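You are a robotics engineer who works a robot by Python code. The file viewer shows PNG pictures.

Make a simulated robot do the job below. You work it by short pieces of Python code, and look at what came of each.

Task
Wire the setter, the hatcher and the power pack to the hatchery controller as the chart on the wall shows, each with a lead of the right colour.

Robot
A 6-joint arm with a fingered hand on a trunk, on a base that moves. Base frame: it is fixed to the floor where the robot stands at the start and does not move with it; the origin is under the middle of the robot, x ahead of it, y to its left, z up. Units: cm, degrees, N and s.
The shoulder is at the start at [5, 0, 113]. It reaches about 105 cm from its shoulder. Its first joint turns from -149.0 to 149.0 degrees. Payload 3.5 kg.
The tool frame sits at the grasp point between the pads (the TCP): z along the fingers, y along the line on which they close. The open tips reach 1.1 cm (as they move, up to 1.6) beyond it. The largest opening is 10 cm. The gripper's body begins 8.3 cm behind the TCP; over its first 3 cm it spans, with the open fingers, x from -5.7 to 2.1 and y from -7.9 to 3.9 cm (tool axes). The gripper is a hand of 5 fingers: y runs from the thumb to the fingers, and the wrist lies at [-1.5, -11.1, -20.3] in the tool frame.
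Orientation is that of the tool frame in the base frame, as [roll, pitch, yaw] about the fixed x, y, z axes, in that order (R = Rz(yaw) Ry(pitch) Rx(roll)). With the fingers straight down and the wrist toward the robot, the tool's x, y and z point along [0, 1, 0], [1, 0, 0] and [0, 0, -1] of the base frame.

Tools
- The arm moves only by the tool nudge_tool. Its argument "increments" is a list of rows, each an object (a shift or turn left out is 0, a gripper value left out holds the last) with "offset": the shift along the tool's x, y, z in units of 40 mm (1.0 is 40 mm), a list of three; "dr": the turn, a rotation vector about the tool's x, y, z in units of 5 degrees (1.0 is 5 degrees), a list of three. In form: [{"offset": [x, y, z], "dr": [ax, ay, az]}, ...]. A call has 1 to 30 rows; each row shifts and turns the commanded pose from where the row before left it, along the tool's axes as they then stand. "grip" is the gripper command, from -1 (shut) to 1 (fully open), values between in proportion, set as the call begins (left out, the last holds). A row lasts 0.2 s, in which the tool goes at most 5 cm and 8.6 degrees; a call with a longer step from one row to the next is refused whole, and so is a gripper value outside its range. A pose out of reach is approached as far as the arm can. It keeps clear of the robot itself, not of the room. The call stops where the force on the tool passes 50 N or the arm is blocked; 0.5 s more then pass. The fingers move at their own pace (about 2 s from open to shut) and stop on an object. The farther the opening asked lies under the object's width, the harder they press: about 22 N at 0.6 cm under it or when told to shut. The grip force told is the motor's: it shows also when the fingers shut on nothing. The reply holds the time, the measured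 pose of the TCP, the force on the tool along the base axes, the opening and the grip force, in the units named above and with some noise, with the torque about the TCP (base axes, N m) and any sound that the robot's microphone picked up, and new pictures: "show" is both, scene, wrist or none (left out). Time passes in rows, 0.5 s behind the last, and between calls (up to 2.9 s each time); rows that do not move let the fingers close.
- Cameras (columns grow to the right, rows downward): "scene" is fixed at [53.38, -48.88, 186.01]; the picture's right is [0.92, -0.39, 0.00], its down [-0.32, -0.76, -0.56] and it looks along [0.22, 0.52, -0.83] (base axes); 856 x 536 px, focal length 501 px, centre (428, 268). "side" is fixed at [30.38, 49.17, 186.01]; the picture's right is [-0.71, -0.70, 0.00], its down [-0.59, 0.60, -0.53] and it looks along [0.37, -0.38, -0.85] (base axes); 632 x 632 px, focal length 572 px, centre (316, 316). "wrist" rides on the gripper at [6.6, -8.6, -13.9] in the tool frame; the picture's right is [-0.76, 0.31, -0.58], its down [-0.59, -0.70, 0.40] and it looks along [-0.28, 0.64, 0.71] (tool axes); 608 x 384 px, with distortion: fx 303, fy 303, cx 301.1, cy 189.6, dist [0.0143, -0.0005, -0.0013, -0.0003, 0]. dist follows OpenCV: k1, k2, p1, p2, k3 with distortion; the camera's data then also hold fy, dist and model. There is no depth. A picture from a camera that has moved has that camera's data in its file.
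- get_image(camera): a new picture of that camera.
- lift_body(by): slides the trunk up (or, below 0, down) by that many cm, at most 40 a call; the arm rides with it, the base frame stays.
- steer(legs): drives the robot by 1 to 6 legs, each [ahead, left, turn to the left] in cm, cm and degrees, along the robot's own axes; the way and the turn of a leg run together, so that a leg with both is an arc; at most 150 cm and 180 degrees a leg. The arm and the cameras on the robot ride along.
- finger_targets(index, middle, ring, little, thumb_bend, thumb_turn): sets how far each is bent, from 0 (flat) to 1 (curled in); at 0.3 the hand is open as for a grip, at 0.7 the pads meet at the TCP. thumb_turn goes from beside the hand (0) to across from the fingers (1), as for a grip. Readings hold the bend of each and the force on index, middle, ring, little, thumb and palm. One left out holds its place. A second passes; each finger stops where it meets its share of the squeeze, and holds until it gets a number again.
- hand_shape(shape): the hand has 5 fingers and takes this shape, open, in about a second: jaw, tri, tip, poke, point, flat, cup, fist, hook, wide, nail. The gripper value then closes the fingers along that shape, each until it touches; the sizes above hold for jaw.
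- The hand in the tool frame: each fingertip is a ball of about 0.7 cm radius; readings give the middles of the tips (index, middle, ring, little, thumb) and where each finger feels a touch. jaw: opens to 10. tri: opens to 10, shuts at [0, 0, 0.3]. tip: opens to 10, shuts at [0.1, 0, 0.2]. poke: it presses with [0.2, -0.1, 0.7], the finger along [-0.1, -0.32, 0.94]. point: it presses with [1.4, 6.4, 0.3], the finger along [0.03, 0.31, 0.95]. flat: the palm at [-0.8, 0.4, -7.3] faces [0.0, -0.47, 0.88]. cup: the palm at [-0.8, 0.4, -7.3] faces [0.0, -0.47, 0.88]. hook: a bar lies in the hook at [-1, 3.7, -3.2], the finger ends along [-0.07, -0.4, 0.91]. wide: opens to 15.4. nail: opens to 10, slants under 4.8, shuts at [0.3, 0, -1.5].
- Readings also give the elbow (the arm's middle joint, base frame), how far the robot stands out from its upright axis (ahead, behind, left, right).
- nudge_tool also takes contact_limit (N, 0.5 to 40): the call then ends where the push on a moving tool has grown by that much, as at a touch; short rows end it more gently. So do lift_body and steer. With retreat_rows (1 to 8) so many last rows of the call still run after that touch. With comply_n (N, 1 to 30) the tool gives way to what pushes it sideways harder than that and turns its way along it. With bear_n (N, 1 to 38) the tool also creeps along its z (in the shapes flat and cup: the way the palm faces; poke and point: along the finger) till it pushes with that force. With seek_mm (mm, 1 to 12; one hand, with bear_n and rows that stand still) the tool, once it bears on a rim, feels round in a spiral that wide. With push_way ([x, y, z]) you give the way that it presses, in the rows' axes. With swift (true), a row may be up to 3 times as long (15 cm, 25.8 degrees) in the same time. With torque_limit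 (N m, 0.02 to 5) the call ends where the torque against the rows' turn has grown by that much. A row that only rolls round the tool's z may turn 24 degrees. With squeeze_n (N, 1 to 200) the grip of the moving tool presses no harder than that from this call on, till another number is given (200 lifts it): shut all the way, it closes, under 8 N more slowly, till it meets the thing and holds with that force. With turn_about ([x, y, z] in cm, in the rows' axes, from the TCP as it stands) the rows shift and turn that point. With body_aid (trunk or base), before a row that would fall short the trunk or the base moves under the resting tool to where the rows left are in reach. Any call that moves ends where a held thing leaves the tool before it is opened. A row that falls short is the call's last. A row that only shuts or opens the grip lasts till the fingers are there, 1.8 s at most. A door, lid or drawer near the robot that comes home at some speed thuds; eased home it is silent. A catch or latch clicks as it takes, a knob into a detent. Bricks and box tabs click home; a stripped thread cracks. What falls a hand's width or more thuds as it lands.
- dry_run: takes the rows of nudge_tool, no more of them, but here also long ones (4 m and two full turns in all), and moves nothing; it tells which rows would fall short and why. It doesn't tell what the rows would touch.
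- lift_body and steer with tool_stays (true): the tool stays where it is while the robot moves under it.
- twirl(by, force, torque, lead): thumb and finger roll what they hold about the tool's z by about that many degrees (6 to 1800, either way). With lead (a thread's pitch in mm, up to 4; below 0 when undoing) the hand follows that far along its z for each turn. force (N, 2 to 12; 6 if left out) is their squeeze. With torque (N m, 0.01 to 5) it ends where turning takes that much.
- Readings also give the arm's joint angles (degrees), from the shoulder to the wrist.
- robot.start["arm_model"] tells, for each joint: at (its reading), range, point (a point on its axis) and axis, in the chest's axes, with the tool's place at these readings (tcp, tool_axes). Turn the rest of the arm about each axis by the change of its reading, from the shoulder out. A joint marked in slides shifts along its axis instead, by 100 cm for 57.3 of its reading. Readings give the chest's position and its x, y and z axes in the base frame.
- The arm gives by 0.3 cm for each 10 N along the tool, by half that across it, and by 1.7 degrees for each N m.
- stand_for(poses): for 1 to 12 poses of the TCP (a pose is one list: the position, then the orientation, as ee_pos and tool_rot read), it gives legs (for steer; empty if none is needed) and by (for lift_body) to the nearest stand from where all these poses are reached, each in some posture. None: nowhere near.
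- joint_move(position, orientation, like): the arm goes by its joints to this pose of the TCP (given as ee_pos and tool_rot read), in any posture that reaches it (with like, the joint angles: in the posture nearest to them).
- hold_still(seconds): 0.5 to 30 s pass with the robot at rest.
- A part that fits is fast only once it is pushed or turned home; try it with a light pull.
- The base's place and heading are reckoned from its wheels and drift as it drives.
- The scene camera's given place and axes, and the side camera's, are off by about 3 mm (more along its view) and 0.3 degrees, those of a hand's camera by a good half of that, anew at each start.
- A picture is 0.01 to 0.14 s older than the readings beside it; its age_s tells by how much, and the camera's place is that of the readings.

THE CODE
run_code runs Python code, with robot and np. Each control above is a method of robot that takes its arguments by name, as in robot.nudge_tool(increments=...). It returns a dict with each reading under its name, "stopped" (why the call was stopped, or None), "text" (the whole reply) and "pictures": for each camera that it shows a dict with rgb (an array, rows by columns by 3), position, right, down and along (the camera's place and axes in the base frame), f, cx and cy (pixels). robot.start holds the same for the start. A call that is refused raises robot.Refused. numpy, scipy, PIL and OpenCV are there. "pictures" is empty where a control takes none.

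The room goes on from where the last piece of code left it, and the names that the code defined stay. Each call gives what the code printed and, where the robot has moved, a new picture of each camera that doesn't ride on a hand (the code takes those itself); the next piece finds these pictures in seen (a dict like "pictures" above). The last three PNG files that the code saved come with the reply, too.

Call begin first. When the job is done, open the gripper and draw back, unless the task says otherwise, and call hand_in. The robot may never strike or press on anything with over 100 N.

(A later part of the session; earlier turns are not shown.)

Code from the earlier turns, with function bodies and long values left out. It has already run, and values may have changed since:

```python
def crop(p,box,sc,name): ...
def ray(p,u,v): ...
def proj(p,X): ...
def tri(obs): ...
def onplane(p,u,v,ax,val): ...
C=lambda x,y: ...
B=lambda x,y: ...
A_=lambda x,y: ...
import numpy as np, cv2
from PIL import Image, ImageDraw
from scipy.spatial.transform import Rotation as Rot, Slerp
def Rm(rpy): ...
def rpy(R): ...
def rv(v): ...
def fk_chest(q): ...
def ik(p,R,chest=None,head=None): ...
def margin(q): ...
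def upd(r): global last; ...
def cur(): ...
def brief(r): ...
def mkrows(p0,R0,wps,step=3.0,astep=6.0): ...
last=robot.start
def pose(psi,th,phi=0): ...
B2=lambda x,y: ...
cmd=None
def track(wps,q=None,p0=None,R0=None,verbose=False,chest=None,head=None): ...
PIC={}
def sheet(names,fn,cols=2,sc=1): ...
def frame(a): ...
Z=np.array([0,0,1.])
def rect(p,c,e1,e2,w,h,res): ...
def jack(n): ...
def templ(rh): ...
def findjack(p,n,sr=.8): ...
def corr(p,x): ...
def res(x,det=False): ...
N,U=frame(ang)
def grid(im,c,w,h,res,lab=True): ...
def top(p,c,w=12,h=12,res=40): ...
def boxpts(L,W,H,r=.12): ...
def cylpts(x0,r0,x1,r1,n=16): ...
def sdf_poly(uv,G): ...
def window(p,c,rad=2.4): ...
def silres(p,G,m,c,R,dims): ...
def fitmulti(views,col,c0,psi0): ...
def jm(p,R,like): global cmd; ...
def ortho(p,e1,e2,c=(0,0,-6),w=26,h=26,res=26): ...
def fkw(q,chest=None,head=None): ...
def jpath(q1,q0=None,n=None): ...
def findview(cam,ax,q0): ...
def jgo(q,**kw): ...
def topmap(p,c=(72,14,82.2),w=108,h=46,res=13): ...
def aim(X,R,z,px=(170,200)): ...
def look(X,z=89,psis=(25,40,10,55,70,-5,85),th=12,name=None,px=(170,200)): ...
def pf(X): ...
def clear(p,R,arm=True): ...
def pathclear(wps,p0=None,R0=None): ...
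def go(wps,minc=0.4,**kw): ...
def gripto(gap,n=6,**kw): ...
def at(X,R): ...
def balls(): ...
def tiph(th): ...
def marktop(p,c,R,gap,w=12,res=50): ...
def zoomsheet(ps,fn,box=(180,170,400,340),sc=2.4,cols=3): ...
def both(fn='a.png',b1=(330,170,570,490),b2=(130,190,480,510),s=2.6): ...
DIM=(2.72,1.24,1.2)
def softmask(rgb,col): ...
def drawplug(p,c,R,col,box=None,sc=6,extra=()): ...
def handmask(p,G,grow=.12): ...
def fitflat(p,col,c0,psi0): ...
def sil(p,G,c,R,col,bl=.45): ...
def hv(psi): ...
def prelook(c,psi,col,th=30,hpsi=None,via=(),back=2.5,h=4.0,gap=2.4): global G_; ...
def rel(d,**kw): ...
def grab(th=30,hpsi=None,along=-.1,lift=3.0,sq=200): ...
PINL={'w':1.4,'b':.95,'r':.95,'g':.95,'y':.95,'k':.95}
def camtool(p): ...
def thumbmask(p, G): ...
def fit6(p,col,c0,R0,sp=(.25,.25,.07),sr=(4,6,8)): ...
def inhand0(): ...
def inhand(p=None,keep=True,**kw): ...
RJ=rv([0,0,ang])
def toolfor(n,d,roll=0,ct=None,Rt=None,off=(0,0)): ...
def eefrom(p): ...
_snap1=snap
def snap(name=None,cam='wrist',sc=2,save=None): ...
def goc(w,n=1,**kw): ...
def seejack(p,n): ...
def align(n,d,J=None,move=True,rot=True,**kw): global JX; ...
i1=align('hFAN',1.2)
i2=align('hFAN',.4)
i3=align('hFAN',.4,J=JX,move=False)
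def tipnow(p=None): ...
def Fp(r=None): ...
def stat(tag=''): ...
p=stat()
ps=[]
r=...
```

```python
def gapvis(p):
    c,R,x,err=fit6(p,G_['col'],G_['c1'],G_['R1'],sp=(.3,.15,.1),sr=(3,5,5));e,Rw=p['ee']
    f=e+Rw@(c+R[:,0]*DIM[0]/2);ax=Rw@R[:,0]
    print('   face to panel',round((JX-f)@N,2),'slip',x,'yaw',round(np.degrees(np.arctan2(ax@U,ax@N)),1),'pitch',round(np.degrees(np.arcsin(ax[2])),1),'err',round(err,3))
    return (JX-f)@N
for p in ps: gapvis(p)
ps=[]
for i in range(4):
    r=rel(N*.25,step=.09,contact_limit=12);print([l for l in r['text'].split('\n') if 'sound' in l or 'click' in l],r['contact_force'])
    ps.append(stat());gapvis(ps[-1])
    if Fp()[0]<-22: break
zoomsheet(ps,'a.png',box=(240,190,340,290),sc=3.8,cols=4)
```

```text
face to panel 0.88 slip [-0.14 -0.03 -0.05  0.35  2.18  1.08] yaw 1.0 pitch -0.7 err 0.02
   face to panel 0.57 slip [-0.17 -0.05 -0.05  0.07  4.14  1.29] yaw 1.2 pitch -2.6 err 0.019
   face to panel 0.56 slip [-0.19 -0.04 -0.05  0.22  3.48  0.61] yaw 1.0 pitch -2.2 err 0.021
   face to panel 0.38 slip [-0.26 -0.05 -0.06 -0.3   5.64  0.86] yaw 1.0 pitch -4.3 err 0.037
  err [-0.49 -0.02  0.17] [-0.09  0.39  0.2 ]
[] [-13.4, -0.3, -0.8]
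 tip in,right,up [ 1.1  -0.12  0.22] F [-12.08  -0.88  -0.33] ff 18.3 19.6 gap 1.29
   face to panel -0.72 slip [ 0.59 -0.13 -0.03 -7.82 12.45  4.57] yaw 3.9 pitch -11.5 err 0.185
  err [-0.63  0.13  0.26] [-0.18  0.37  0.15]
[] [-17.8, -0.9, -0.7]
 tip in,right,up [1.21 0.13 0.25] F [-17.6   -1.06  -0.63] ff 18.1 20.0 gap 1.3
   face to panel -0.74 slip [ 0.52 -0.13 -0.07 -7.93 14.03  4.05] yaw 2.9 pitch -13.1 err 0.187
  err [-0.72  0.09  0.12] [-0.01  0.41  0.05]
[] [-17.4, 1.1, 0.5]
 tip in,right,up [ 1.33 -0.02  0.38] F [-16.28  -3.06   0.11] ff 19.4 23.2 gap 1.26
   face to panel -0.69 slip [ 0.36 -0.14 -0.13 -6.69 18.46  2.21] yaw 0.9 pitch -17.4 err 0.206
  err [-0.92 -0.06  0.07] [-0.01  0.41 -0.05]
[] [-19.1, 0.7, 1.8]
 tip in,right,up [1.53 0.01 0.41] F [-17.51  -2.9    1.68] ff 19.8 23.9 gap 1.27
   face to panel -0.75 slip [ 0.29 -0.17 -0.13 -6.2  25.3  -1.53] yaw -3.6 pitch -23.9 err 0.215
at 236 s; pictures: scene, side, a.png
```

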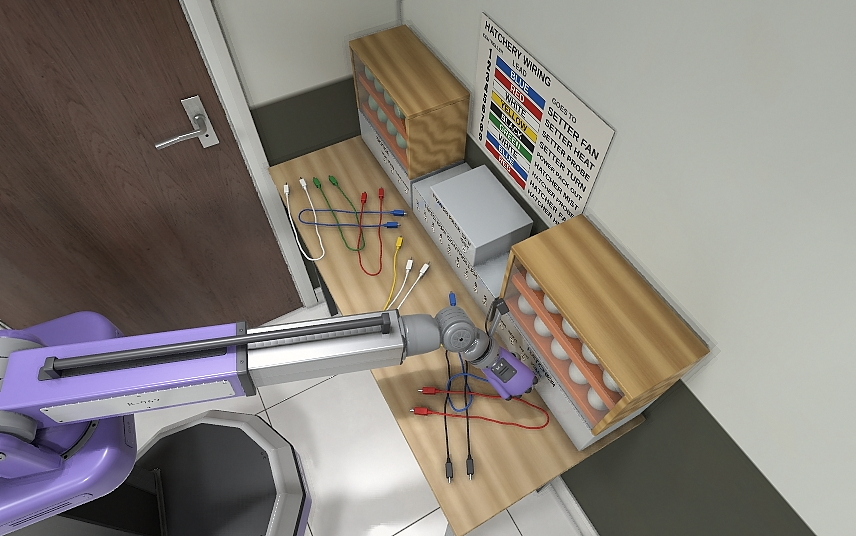

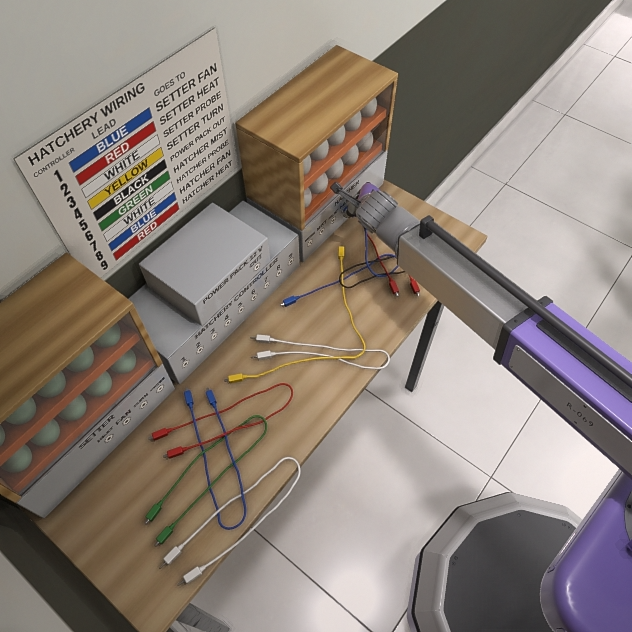

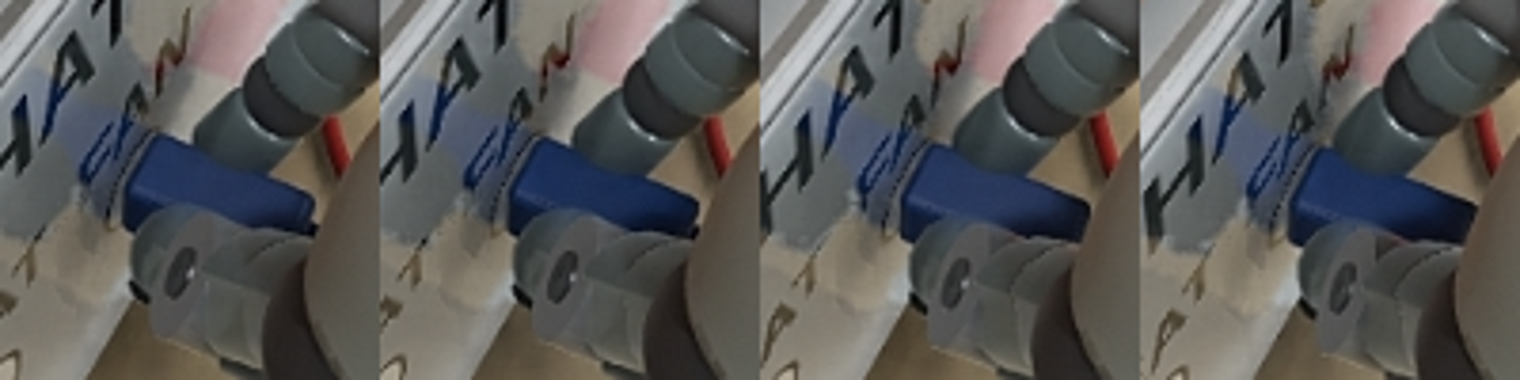

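```python
for i in range(8):
    r=rel(-N*(.3 if Fp()[0]<-8 else .12),step=.1);p=stat()
    if Fp()[0]>2.2: break
s1=p
rel(N*.1,step=.1);stat()
r=gripto(2.3,n=6);brief(r);s2=snap()
rel(-N*1.0+Z*2.2,step=.5,contact_limit=3);s3=snap()
go(at(jack('hFAN')-N*9+U*1+Z*5,pose(35,25)),quiet=True,step=1.5);s4=snap('chk')
zoomsheet([s1,s2,s3],'a.png',box=(230,180,350,300),sc=4,cols=3)
def jackview(p,n,w=3.5,sc=500):
    uv=proj(p,jack(n)-N*1.2)[0];r=int(w*p['f']/((jack(n)-p['position'])@p['along']))
    return np.array(Image.fromarray(p['rgb']).crop((int(uv[0]-r),int(uv[1]-r),int(uv[0]+r),int(uv[1]+r))).resize((sc,sc),Image.BICUBIC))
sheet([jackview(s4,'hFAN'),drawplug(s4,jack('hFAN')-N*1.36,RJ,'b')],'b.png')
```

```text
err [-0.59 -0.02  0.09] [ 0.01  0.31 -0.05]
 tip in,right,up [1.38 0.06 0.34] F [-14.2   -3.23   1.55] ff 19.2 23.6 gap 1.29
 tip in,right,up [ 1.37 -0.    0.35] F [-8.21 -2.35  1.74] ff 19.9 22.6 gap 1.29
 tip in,right,up [ 1.22 -0.04  0.33] F [-2.45 -1.4   1.36] ff 19.8 21.5 gap 1.29
 tip in,right,up [ 1.2  -0.06  0.3 ] F [ 1.12 -0.84  2.53] ff 20.1 21.0 gap 1.37
 tip in,right,up [1.11 0.04 0.41] F [ 1.85 -1.33  3.25] ff 20.2 21.0 gap 1.38
 tip in,right,up [ 1.12 -0.15  0.16] F [ 5.78 -0.82  1.8 ] ff 20.0 20.4 gap 1.38
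 tip in,right,up [1.02 0.02 0.11] F [ 2.35 -0.07  1.39] ff 19.4 19.2 gap 1.36
t 246.6 pos [88.17, -20.24, 87.37] rot [-180.0, -32.0, 14.0] F [-0.6, 0.6, 0.1] gap 2.45 gf 0.0 ff [0.0, 0.1, 0.0, 0.0, 0.1, 0.0] q [10.3, 82.5, 0.0, 12.8, -32.4, -44.3, 92.4]
at 249 s; pictures: scene, side, a.png, b.png
```

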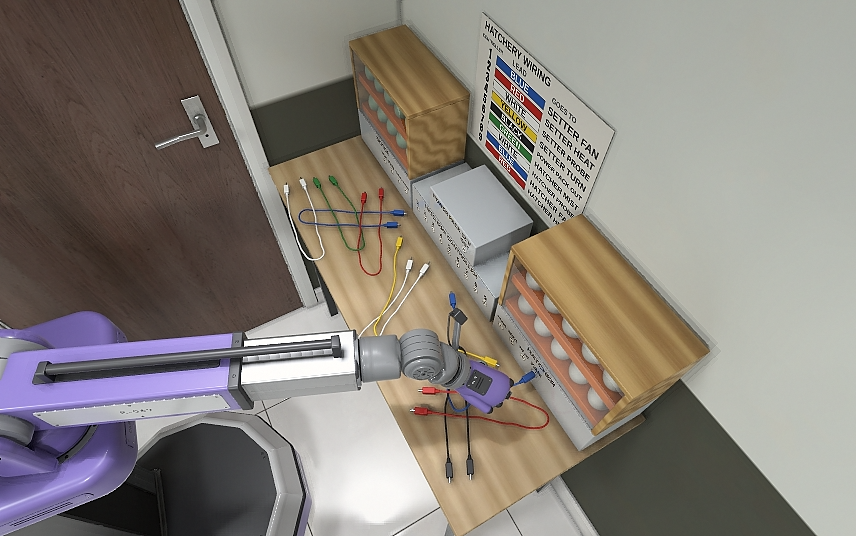

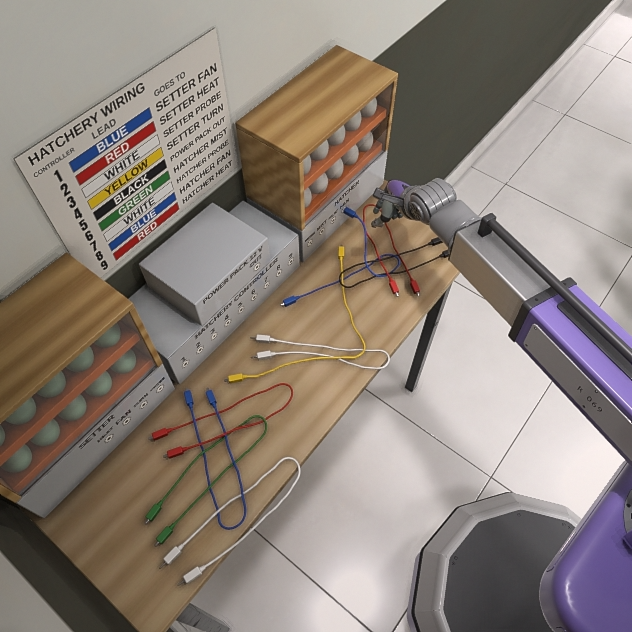

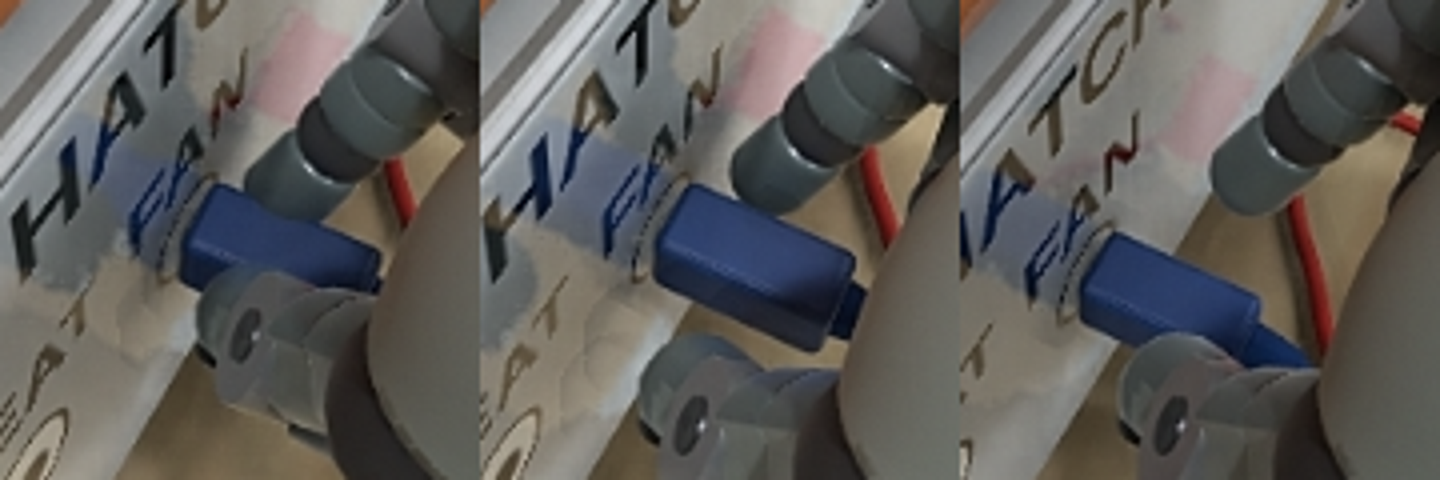

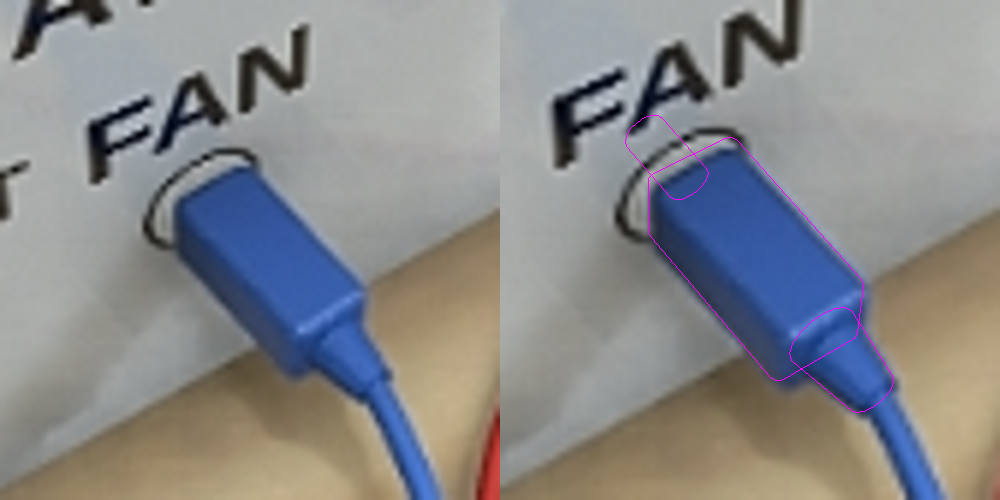

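```python
R=pose(-28,25);X=np.array([80.8,-10.2,82.7])
w=[at([78,-15,93],pose(10,25)),at([77,-11.5,89],R)]
print(track(w),pathclear(w),clear(*at([80.8,-10.2,83],R)),clear(*at([80.8,-10.2,83],pose(-35,25))))
go(w,quiet=True,grip=-.76);upd(robot.hold_still(seconds=.6));p=snap('t',save='b.png')
sheet([marktop(p,X,R,1.2,14,45)],'a.png',cols=1)
```

```text
(np.float64(21.6), np.float64(6.7), array([ -2.49,  85.09,   0.  ,  11.79, -43.62, -87.22, 132.06])) (4.94, 'hatcher', 17) (1.61, 'table', 10) (1.06, 'hatcher', 17)
at 253 s; pictures: scene, side, b.png, a.png
```

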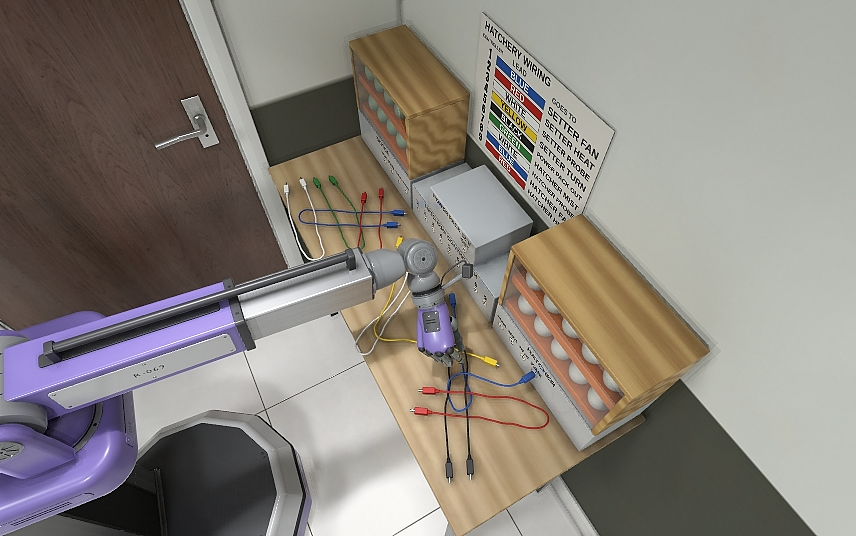

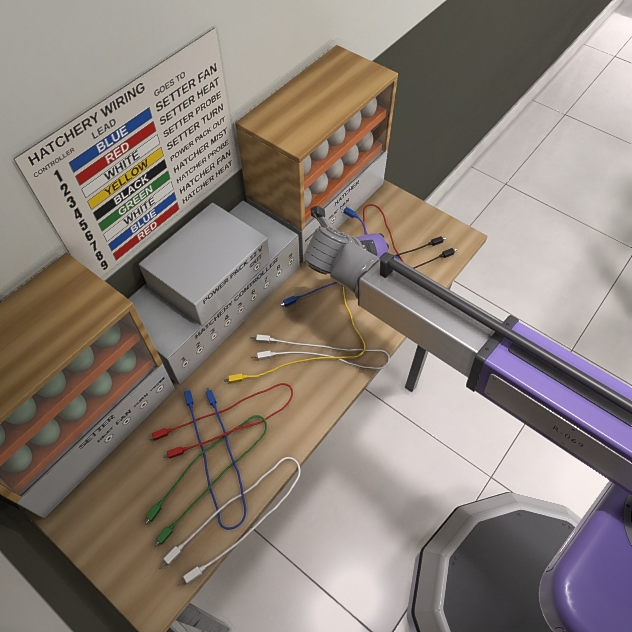

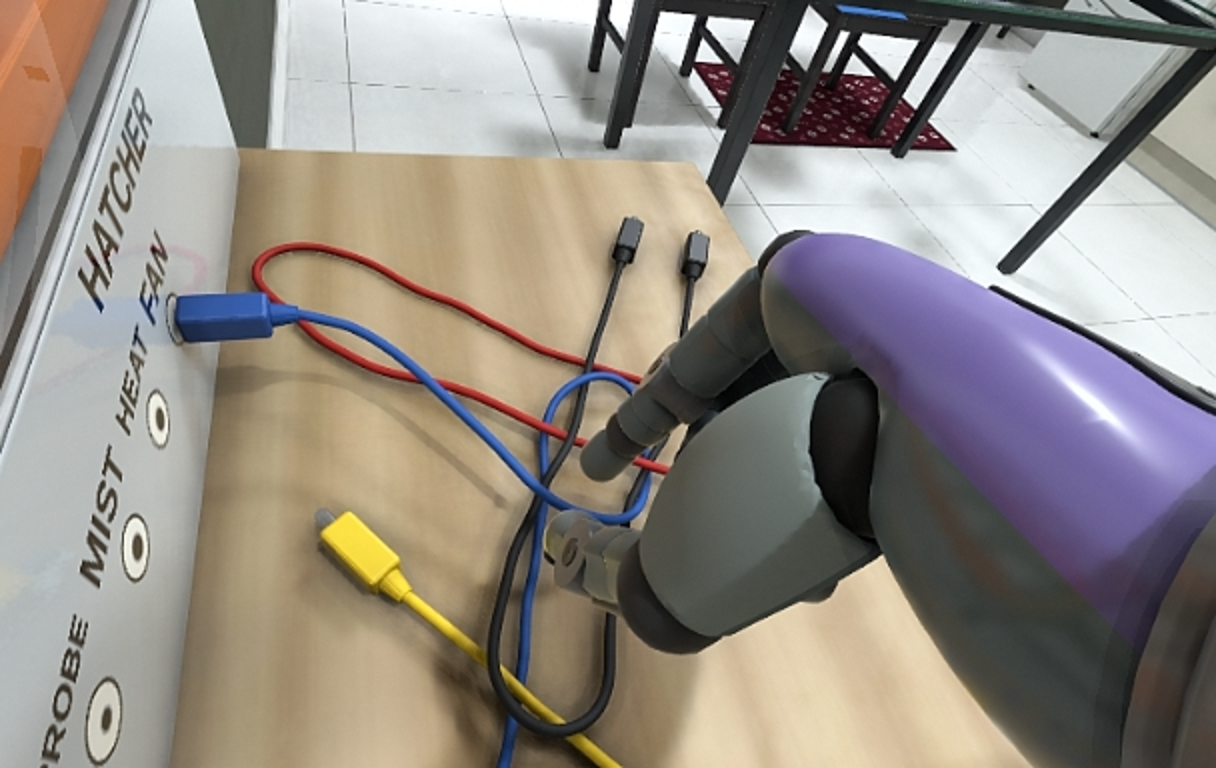

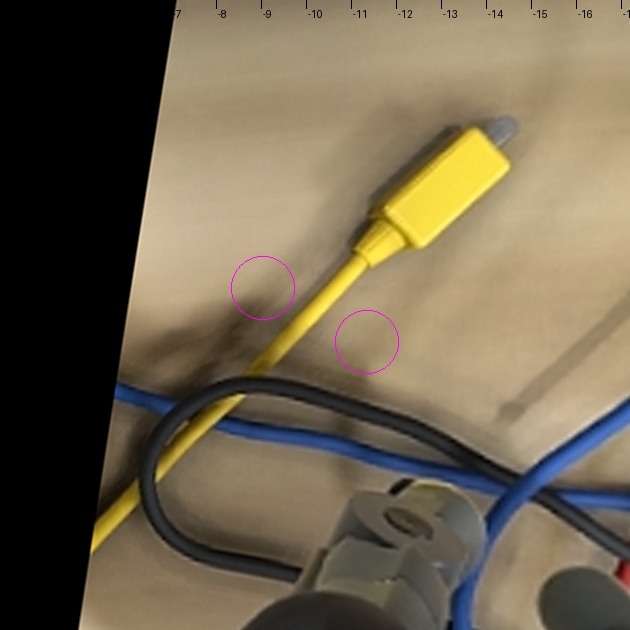

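```python
def cordgrab(X,psi,th=25,gap=1.3):
    R=pose(psi,th);X=np.array([X[0],X[1],0.])
    goc(at(X+Z*(tiph(th)+1.4),R),step=1.0,grip=gap/5-1)
    dz=balls()[:,2].mean()-(tiph(th)-.1)
    r=rel([0,0,-dz],step=.15,contact_limit=2.2);print('down',balls()[:,2],last['finger forces'],bool(r['stopped']))
    s1=snap();r=gripto(0,n=8,squeeze_n=8);brief(r);s2=snap()
    rel([0,0,3],step=.6);brief(last);s3=snap();return [s1,s2,s3]
print(clear(*at([81.2,-10.65,83],pose(-32,27))))
ss=cordgrab([81.2,-10.65],-32,27);zoomsheet(ss,'b.png')
```

```text
(1.49, 'hatcher', 17)
t 258.7 pos [81.04, -10.6, 83.31] rot [179.9, -27.2, -31.9] F [0.7, 0.4, 1.0] gap 1.32 gf 0.1 ff [0.0, 0.1, 0.0, 0.0, 1.3, 0.0] q [-3.5, 80.5, 0.0, 14.9, -44.6, -86.1, 140.2] STOP: stopped in row 11: the force on the tool changed by as much as was asked; the commanded pose now lies on the row's line, as far along as the tool got 
down [83.11 83.04] [0.0, 0.1, 0.0, 0.0, 1.3, 0.0] True
t 261.4 pos [80.98, -10.45, 83.36] rot [-180.0, -27.2, -32.0] F [0.2, -0.2, 2.9] gap 0.0 gf 8.4 ff [0.0, 0.0, 0.1, 0.0, 0.0, 0.1] q [-3.5, 80.5, 0.0, 14.9, -44.6, -86.1, 140.1]   
t 263.0 pos [80.99, -10.41, 86.29] rot [179.9, -27.1, -31.9] F [0.5, 0.2, -0.8] gap 0.0 gf 7.6 ff [0.0, 0.0, 0.1, 0.1, 0.0, 0.0] q [-3.6, 82.8, 0.0, 14.6, -44.5, -87.8, 138.5]
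at 263 s; pictures: scene, side, b.png
```

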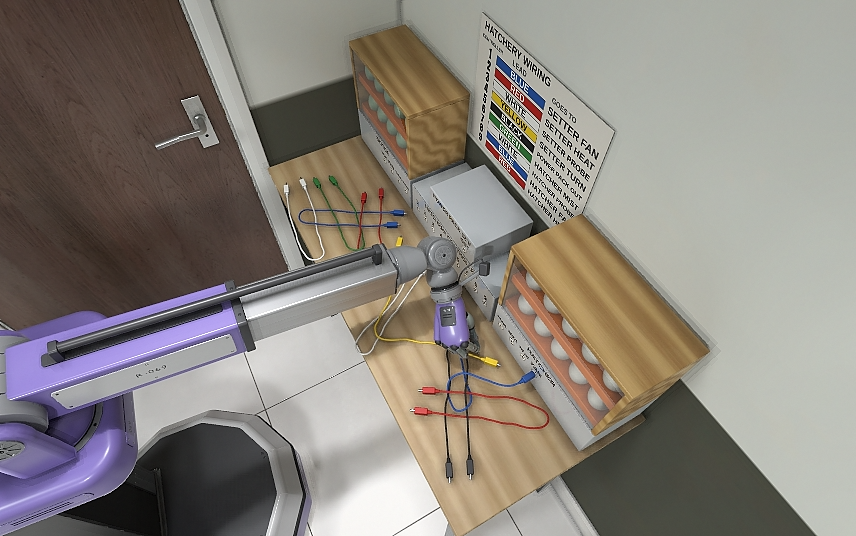

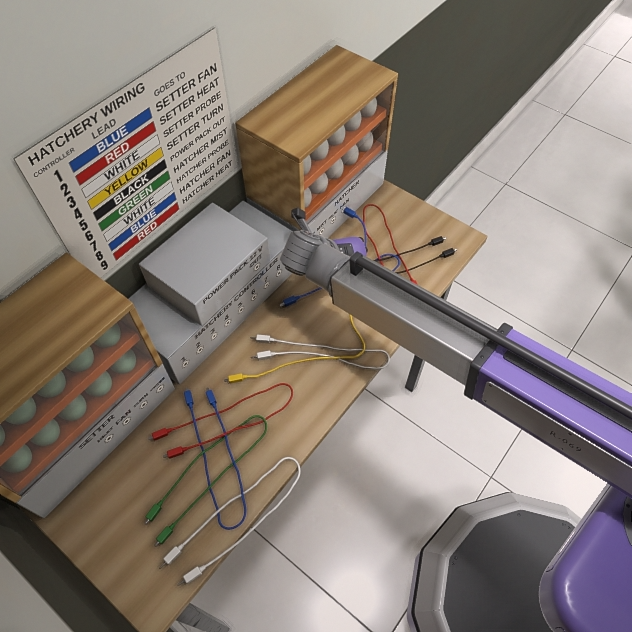

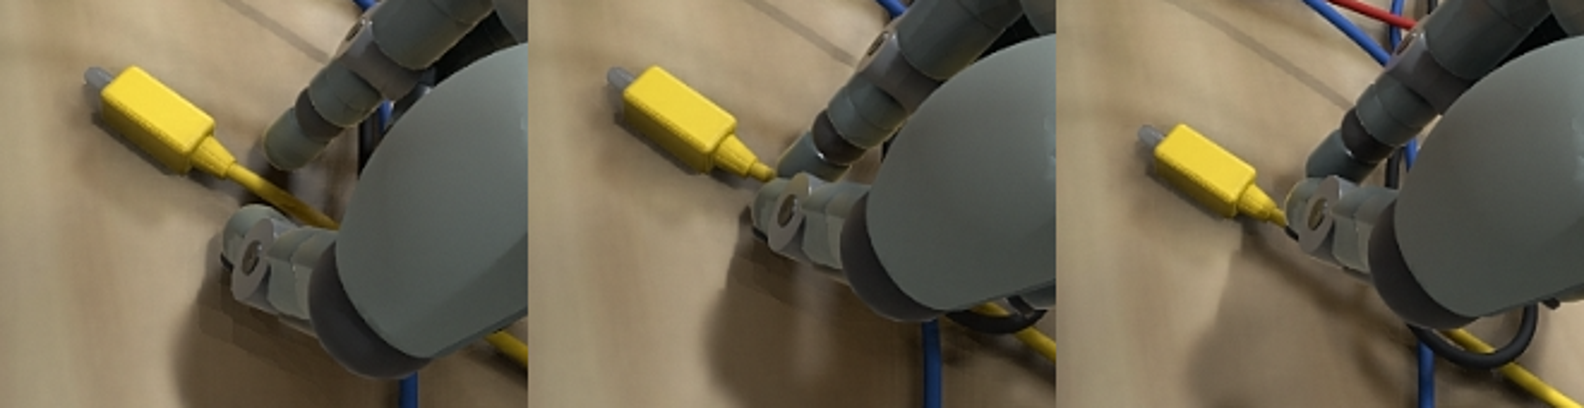

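```python
for ps in(-45,-35,-28,-20):
    print(ps,[(th,clear(*at([83.4,-12.9,tiph(th)],pose(ps,th)))) for th in(30,34,38)])
for ps in(135,145):
    print(ps,[(th,clear(*at([83.6,-13.1,tiph(th)],pose(ps,th))),ik(*at([83.6,-13.1,83],pose(ps,th)))[1].round()) for th in(0,-15)])
```

```text
-45 [(30, (-2.0, 'hatcher', 17)), (34, (-1.56, 'hatcher', 17)), (38, (-0.53, 'hatcher', 17))]
-35 [(30, (-1.27, 'hatcher', 17)), (34, (-0.12, 'hatcher', 17)), (38, (1.02, 'hatcher', 17))]
-28 [(30, (-0.14, 'hatcher', 17)), (34, (1.01, 'hatcher', 17)), (38, (1.21, 'table', 6))]
-20 [(30, (1.15, 'hatcher', 17)), (34, (1.46, 'table', 10)), (38, (1.21, 'table', 6))]
135 [(0, (-0.94, 'hatcher', 9), array([ 17.,  83.,   0.,  16.,  35., -68., -71.])), (-15, (0.47, 'hatcher', 6), array([ 15.,  82.,   0.,  13.,  31., -55., -77.]))]
145 [(0, (-1.1, 'hatcher', 9), array([ 18.,  83.,   0.,  17.,  37., -74., -80.])), (-15, (0.35, 'hatcher', 6), array([ 16.,  82.,   0.,  14.,  35., -61., -88.]))]
at 263 s; pictures: none, as the robot has not moved
```

```python
go(at([80,-11,87.5],pose(-28,35)),quiet=True,step=1,grip=2.7/5-1);gripto(2.7,n=6,squeeze_n=200)
p=snap('pre');c,ps,e=fitflat(p,'y',[83.6,-13.1],-45);print(c,ps,e);G_=dict(c=c,psi=ps,col='y')
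i0=drawplug(p,c,rv([0,0,ps]),'y')
ss=grab(th=35,hpsi=-28,along=-.25);zoomsheet(ss,'a.png',box=(230,190,350,310),sc=4.4)
```

```text
[ 83.81 -13.    82.68] -46.21268397017027 0.013728509568686861
t 271.7 pos [83.41, -12.81, 83.32] rot [179.9, -34.5, -27.8] F [0.4, -0.2, -0.2] gap 2.65 gf 0.0 ff [0.1, 0.0, 0.0, 0.0, 0.0, 0.1] q [-2.4, 79.2, 0.0, 14.7, -50.0, -77.8, 142.7] STOP: stopped in row 11: the force on the tool changed by as much as was asked; the commanded pose now lies on the row's line, as far along as the tool got 
down [82.97 83.12] [0.1, 0.0, 0.0, 0.0, 0.0, 0.1] True
t 275.8 pos [83.41, -12.8, 83.32] rot [179.9, -34.5, -27.8] F [1.0, 0.4, 0.0] gap 1.29 gf 21.7 ff [19.2, 0.1, 0.1, 0.0, 19.2, 0.0] q [-2.4, 79.2, 0.0, 14.7, -50.0, -77.8, 142.7]   
[0.2, 1.86, 0.38] [0.1, -0.39, 0.29] [[0.22, 1.46, 0.37], None, None, None, [0.08, 0.23, 0.17]]
t 277.8 pos [83.31, -12.69, 86.24] rot [179.9, -34.5, -27.8] F [-0.6, 0.7, -0.6] gap 1.31 gf 22.4 ff [19.9, 0.1, 0.1, 0.0, 19.8, 0.0] q [-2.4, 81.5, 0.0, 14.3, -49.6, -79.3, 140.9]   
[0.01, 2.0, 0.41] [0.43, -0.27, 0.23] [[0.2, 1.63, 0.43], None, None, None, [0.24, 0.32, 0.17]]
at 278 s; pictures: scene, side, a.png
```

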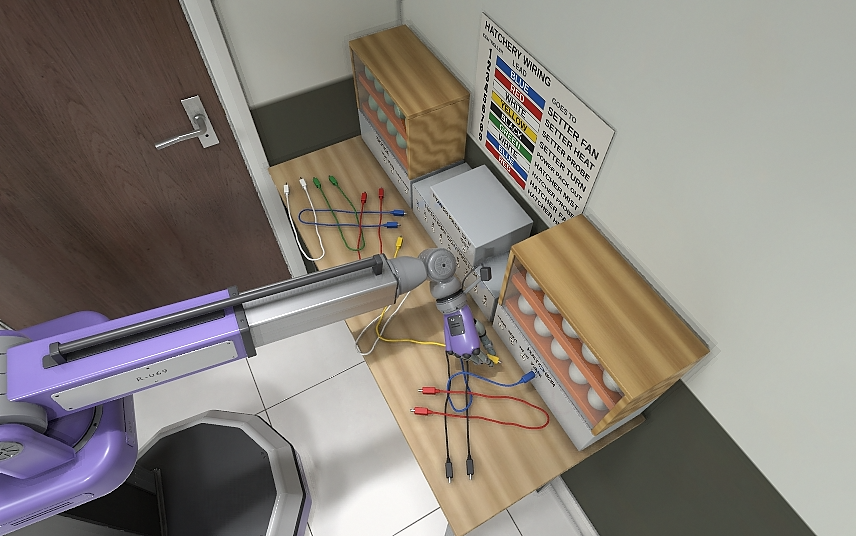

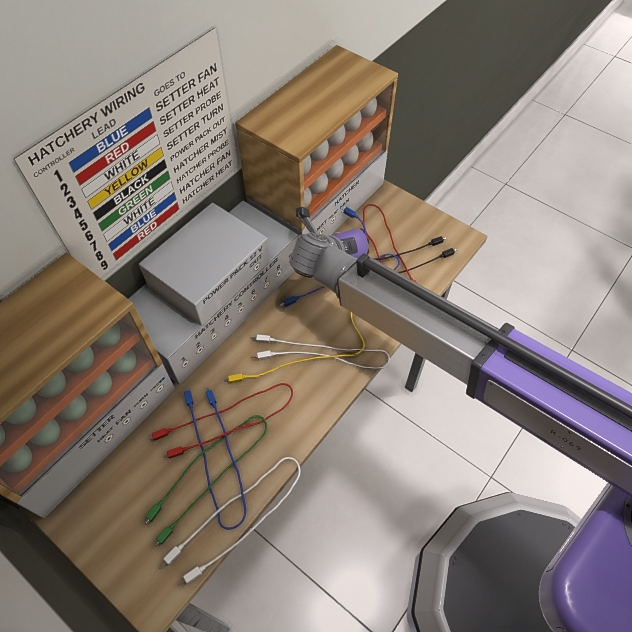

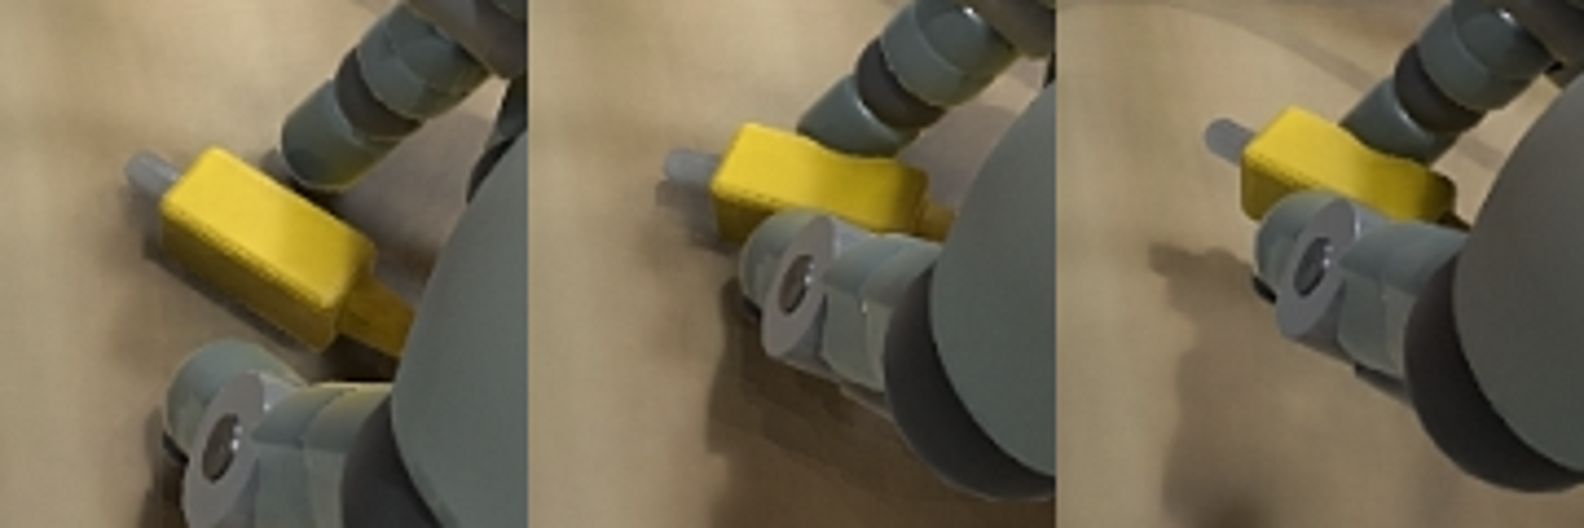

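```python
w=[at([80,-8,90],pose(-20,35)),at([77,0,95],pose(0,35)),at([73,6,98],pose(25,35))]
r=go(w,step=1.5,astep=4);both();snap(save='b.png');
```

```text
t 282.5 pos [72.71, 5.92, 98.16] rot [179.5, -35.0, 25.2] F [0.8, -0.3, -0.6] gap 1.26 gf 22.1 ff [19.2, 0.1, 0.0, 0.0, 19.2, 0.0] q [-11.6, 91.0, 0.0, 2.5, -36.1, -54.9, 100.1]   
  err [-0.08  0.02 -0.08] [-0.37 -0.17 -0.09]
at 283 s; pictures: scene, side, a.png, b.png
```

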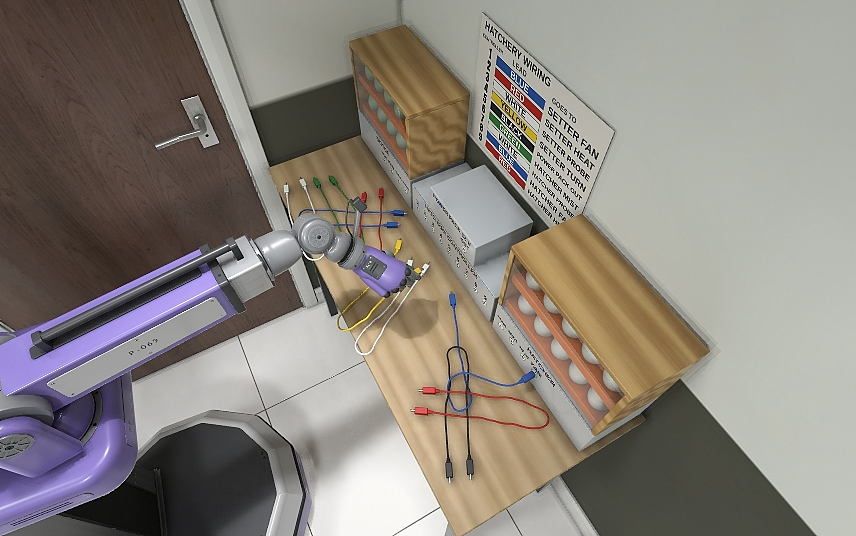

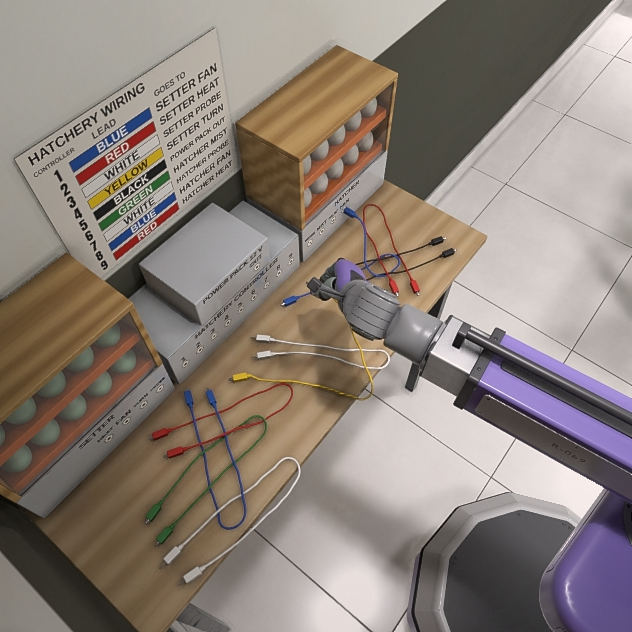

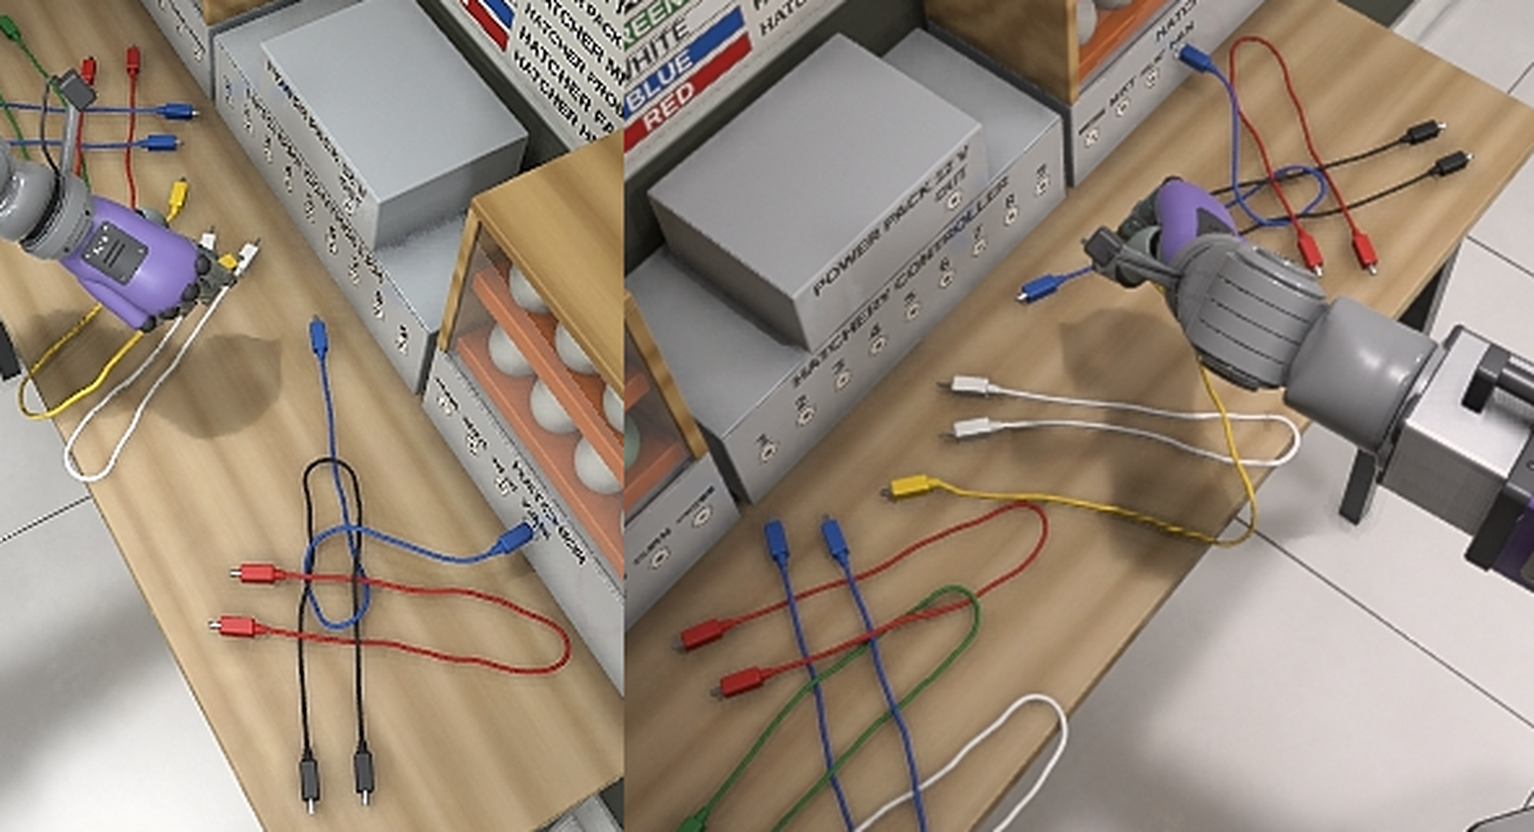

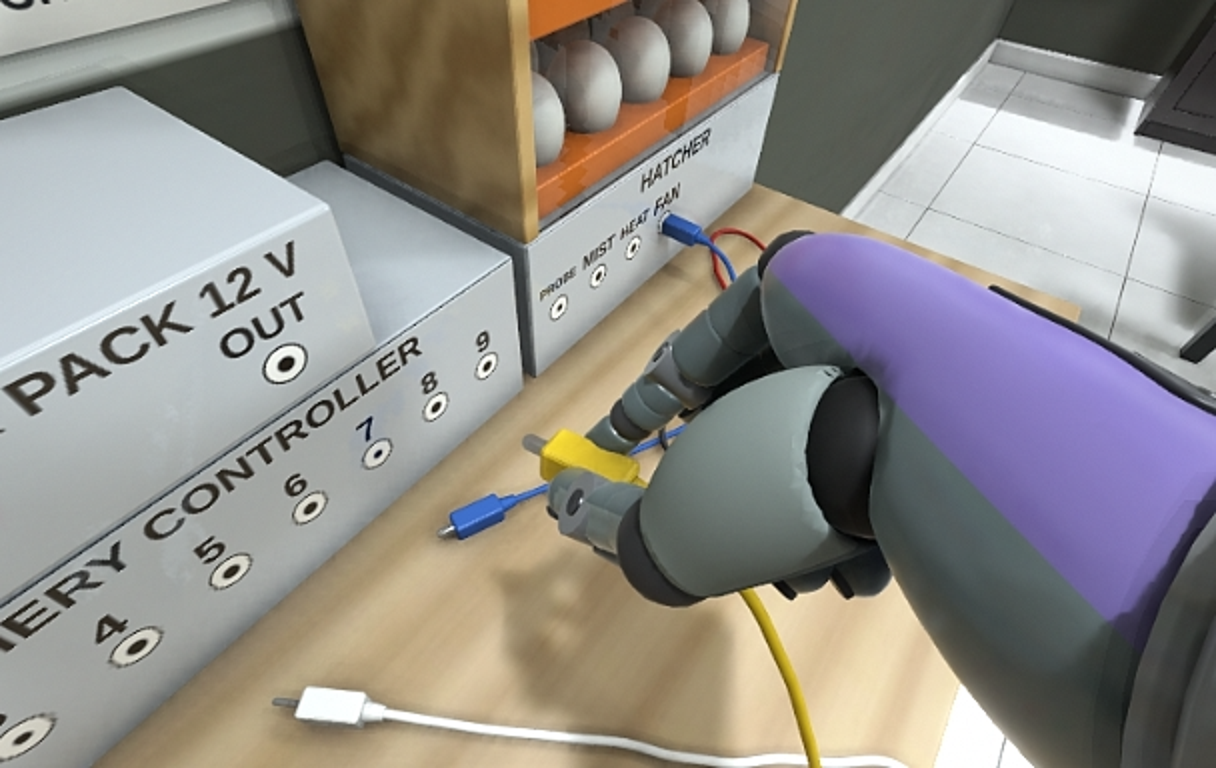

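```python
def putdown(X,psi,th=30,via=(),gap=2.6):
    R=pose(psi,th);X=np.array([X[0],X[1],0.])
    go(list(via)+[at(X+Z*(tiph(th)+1.2),R)],step=1.5,astep=4,quiet=True)
    r=rel([0,0,-1.25],step=.15,contact_limit=2.2);print('down',balls()[:,2],bool(r['stopped']))
    s1=snap();gripto(gap,n=6);s2=snap();rel([0,0,4],step=1);s3=snap();return [s1,s2,s3]
ss=putdown([67.5,-5],-35,35,via=[at([70,0,92],pose(-15,35))]);zoomsheet(ss,'b.png')
im=prelook([82.4,4.6],73,'b',via=[at([76,0,92],pose(40,30))]);sheet([im],'a.png',cols=1)
print(clear(*at([*G_['c'][:2],83],pose(G_['psi'],30))))
```

```text
t 289.1 pos [67.31, -4.85, 83.15] rot [179.7, -35.4, -34.8] F [0.6, 0.3, 1.4] gap 1.24 gf 22.0 ff [19.0, 0.0, 0.1, 0.1, 19.6, 0.1] q [-11.4, 76.6, 0.0, 7.3, -48.6, -88.0, 155.5] STOP: stopped in row 9: the force on the tool changed by as much as was asked; the commanded pose now lies on the row's line, as far along as the tool got 
down [83.09 83.05] True
plug [82.32  4.43 82.68] 72.7 err 0.0019 gap 2.31 [-0.07, 1.89, 0.37] [0.01, -1.97, 0.29]
(1.51, 'table', 10)
at 298 s; pictures: scene, side, b.png, a.png
```

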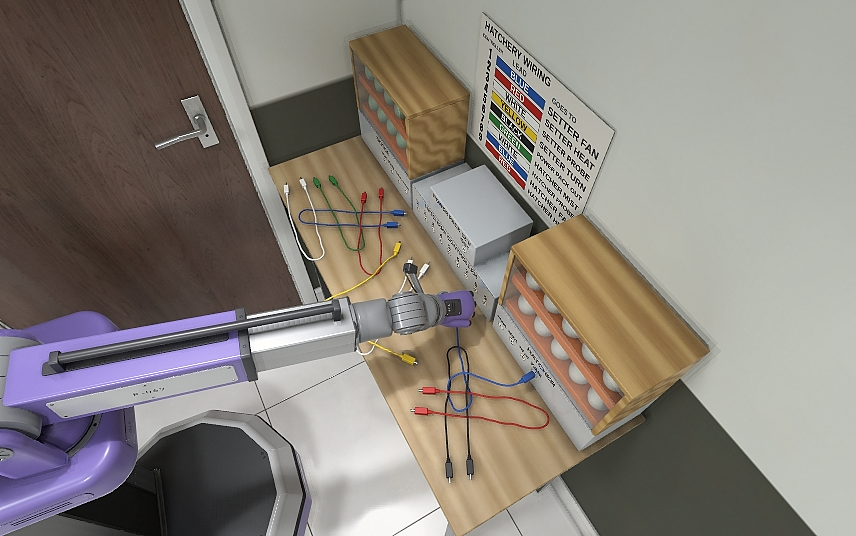

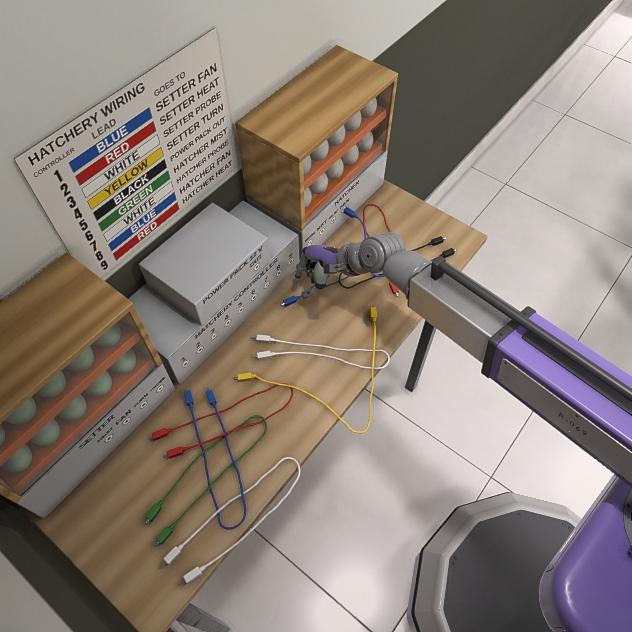

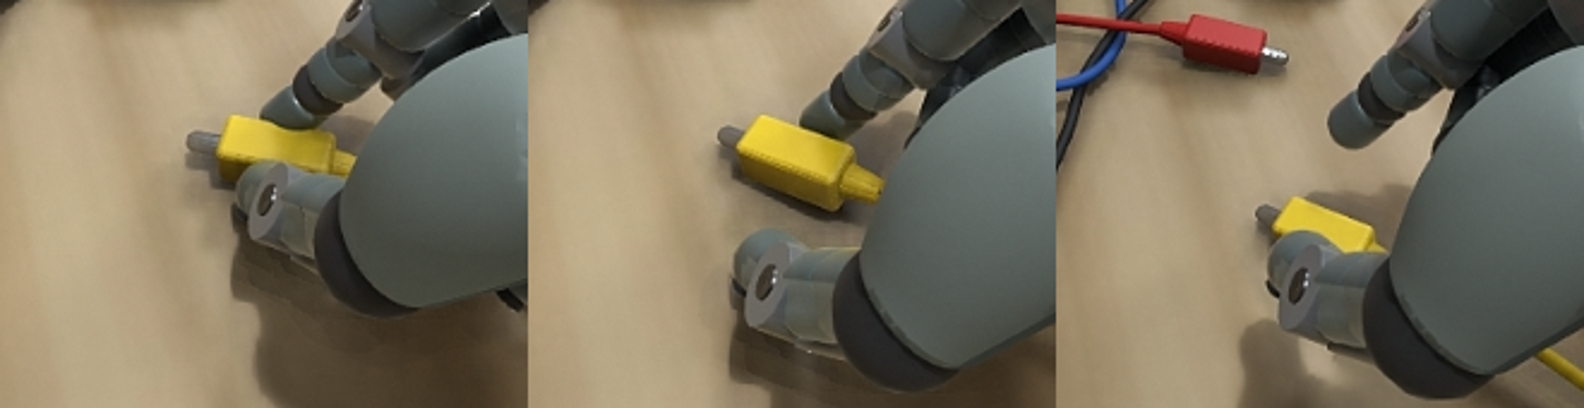

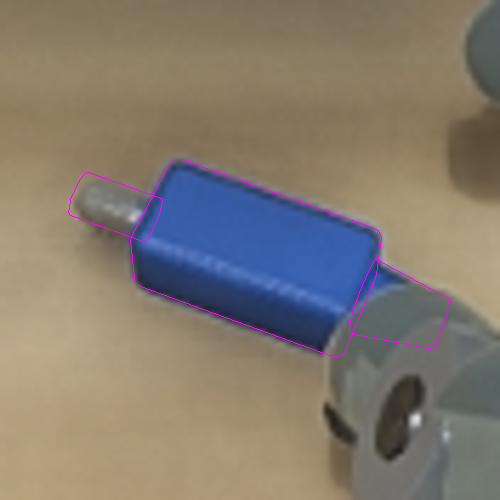

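```python
def grab(th=30,hpsi=None,along=-.1,lift=3.0,sq=200,side=.2):
    c,psi=G_['c'],G_['psi'];hpsi=psi if hpsi is None else hpsi;R=pose(hpsi,th);X=c+hv(psi)*along-R[:,1]*side
    X=np.r_[X[:2],0];G_['th']=th
    goc(at(X+Z*(tiph(th)+1.4),R),step=1.0)
    dz=balls()[:,2].mean()-(tiph(th)-.18)
    r=rel([0,0,-dz],step=.15,contact_limit=2.2);print('down',balls()[:,2],last['finger forces'],bool(r['stopped']))
    s1=snap('g1')
    r=gripto(0,n=7,squeeze_n=sq);brief(r)
    s2=snap('g2')
    r=rel([0,0,lift],step=.6);upd(robot.hold_still(seconds=.5));print('lifted',last['finger_gap'],last['gripper_force'],last['fingertips'][0],last['fingertips'][4])
    s3=snap('g3');return [s1,s2,s3]
def tojack(n,via=(),d=3.5):
    inhand0();i0=drawplug(camtool(PIC['g2']),G_['ct'],G_['Rt'],G_['col'])
    Rn=pose(0,G_['th']).T
    w=list(via)+[toolfor(n,d,ct=G_['ct'],Rt=Rn)]
    go(w,step=1.5,astep=4,quiet=True,contact_limit=6);assert not last['stopped']
    return i0
def pad(im,w=625,h=500):
    o=np.zeros((h,w,3),np.uint8);o[:im.shape[0],:im.shape[1]]=im[:h,:w];return o
ss=grab()
i0=tojack('c8',via=[at([80,3,89],pose(45,30))])
i1=align('c8',1.2);i2=align('c8',.4);i3=align('c8',.4,J=JX,move=False)
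sheet([pad(i0),i1,i2,i3],'a.png',cols=4,sc=.62)
```

```text
down [83.09 83.21] [0.0, 0.0, 0.0, 0.0, 0.1, 0.0] False
t 305.3 pos [81.96, 4.16, 83.45] rot [-179.8, -29.9, 72.8] F [-0.2, 1.4, 0.1] gap 1.26 gf 22.0 ff [20.5, 0.1, 0.0, 0.1, 20.5, 0.0] q [3.3, 78.6, 0.0, 9.4, 24.1, -36.8, 10.1]   
lifted 1.17 21.9 [0.05, 1.6, 0.32] [-0.03, -0.63, 0.21]
in hand [0.05 0.23 0.69] yaw 0.6 err 0.0033
change [-0.02 -0.03 -0.09 -1.62  5.83 -3.11] err 0.0132
jack c8 score 0.9 depth,right offset 0.06 -0.1
tip: to go in 3.66 right -0.05 up 0.42 | axis yaw -2.6 pitch -5.8
change [-0.02 -0.02 -0.07 -1.32  6.04 -3.29] err 0.016
jack c8 score 0.89 depth,right offset 0.03 -0.06
tip: to go in 1.27 right -0.07 up 0.05 | axis yaw -0.2 pitch -0.3
change [-0.01 -0.01 -0.05 -1.77  4.11 -2.01] err 0.0208
tip: to go in 0.31 right 0.11 up -0.01 | axis yaw 1.0 pitch 2.0
at 315 s; pictures: scene, side, a.png
```

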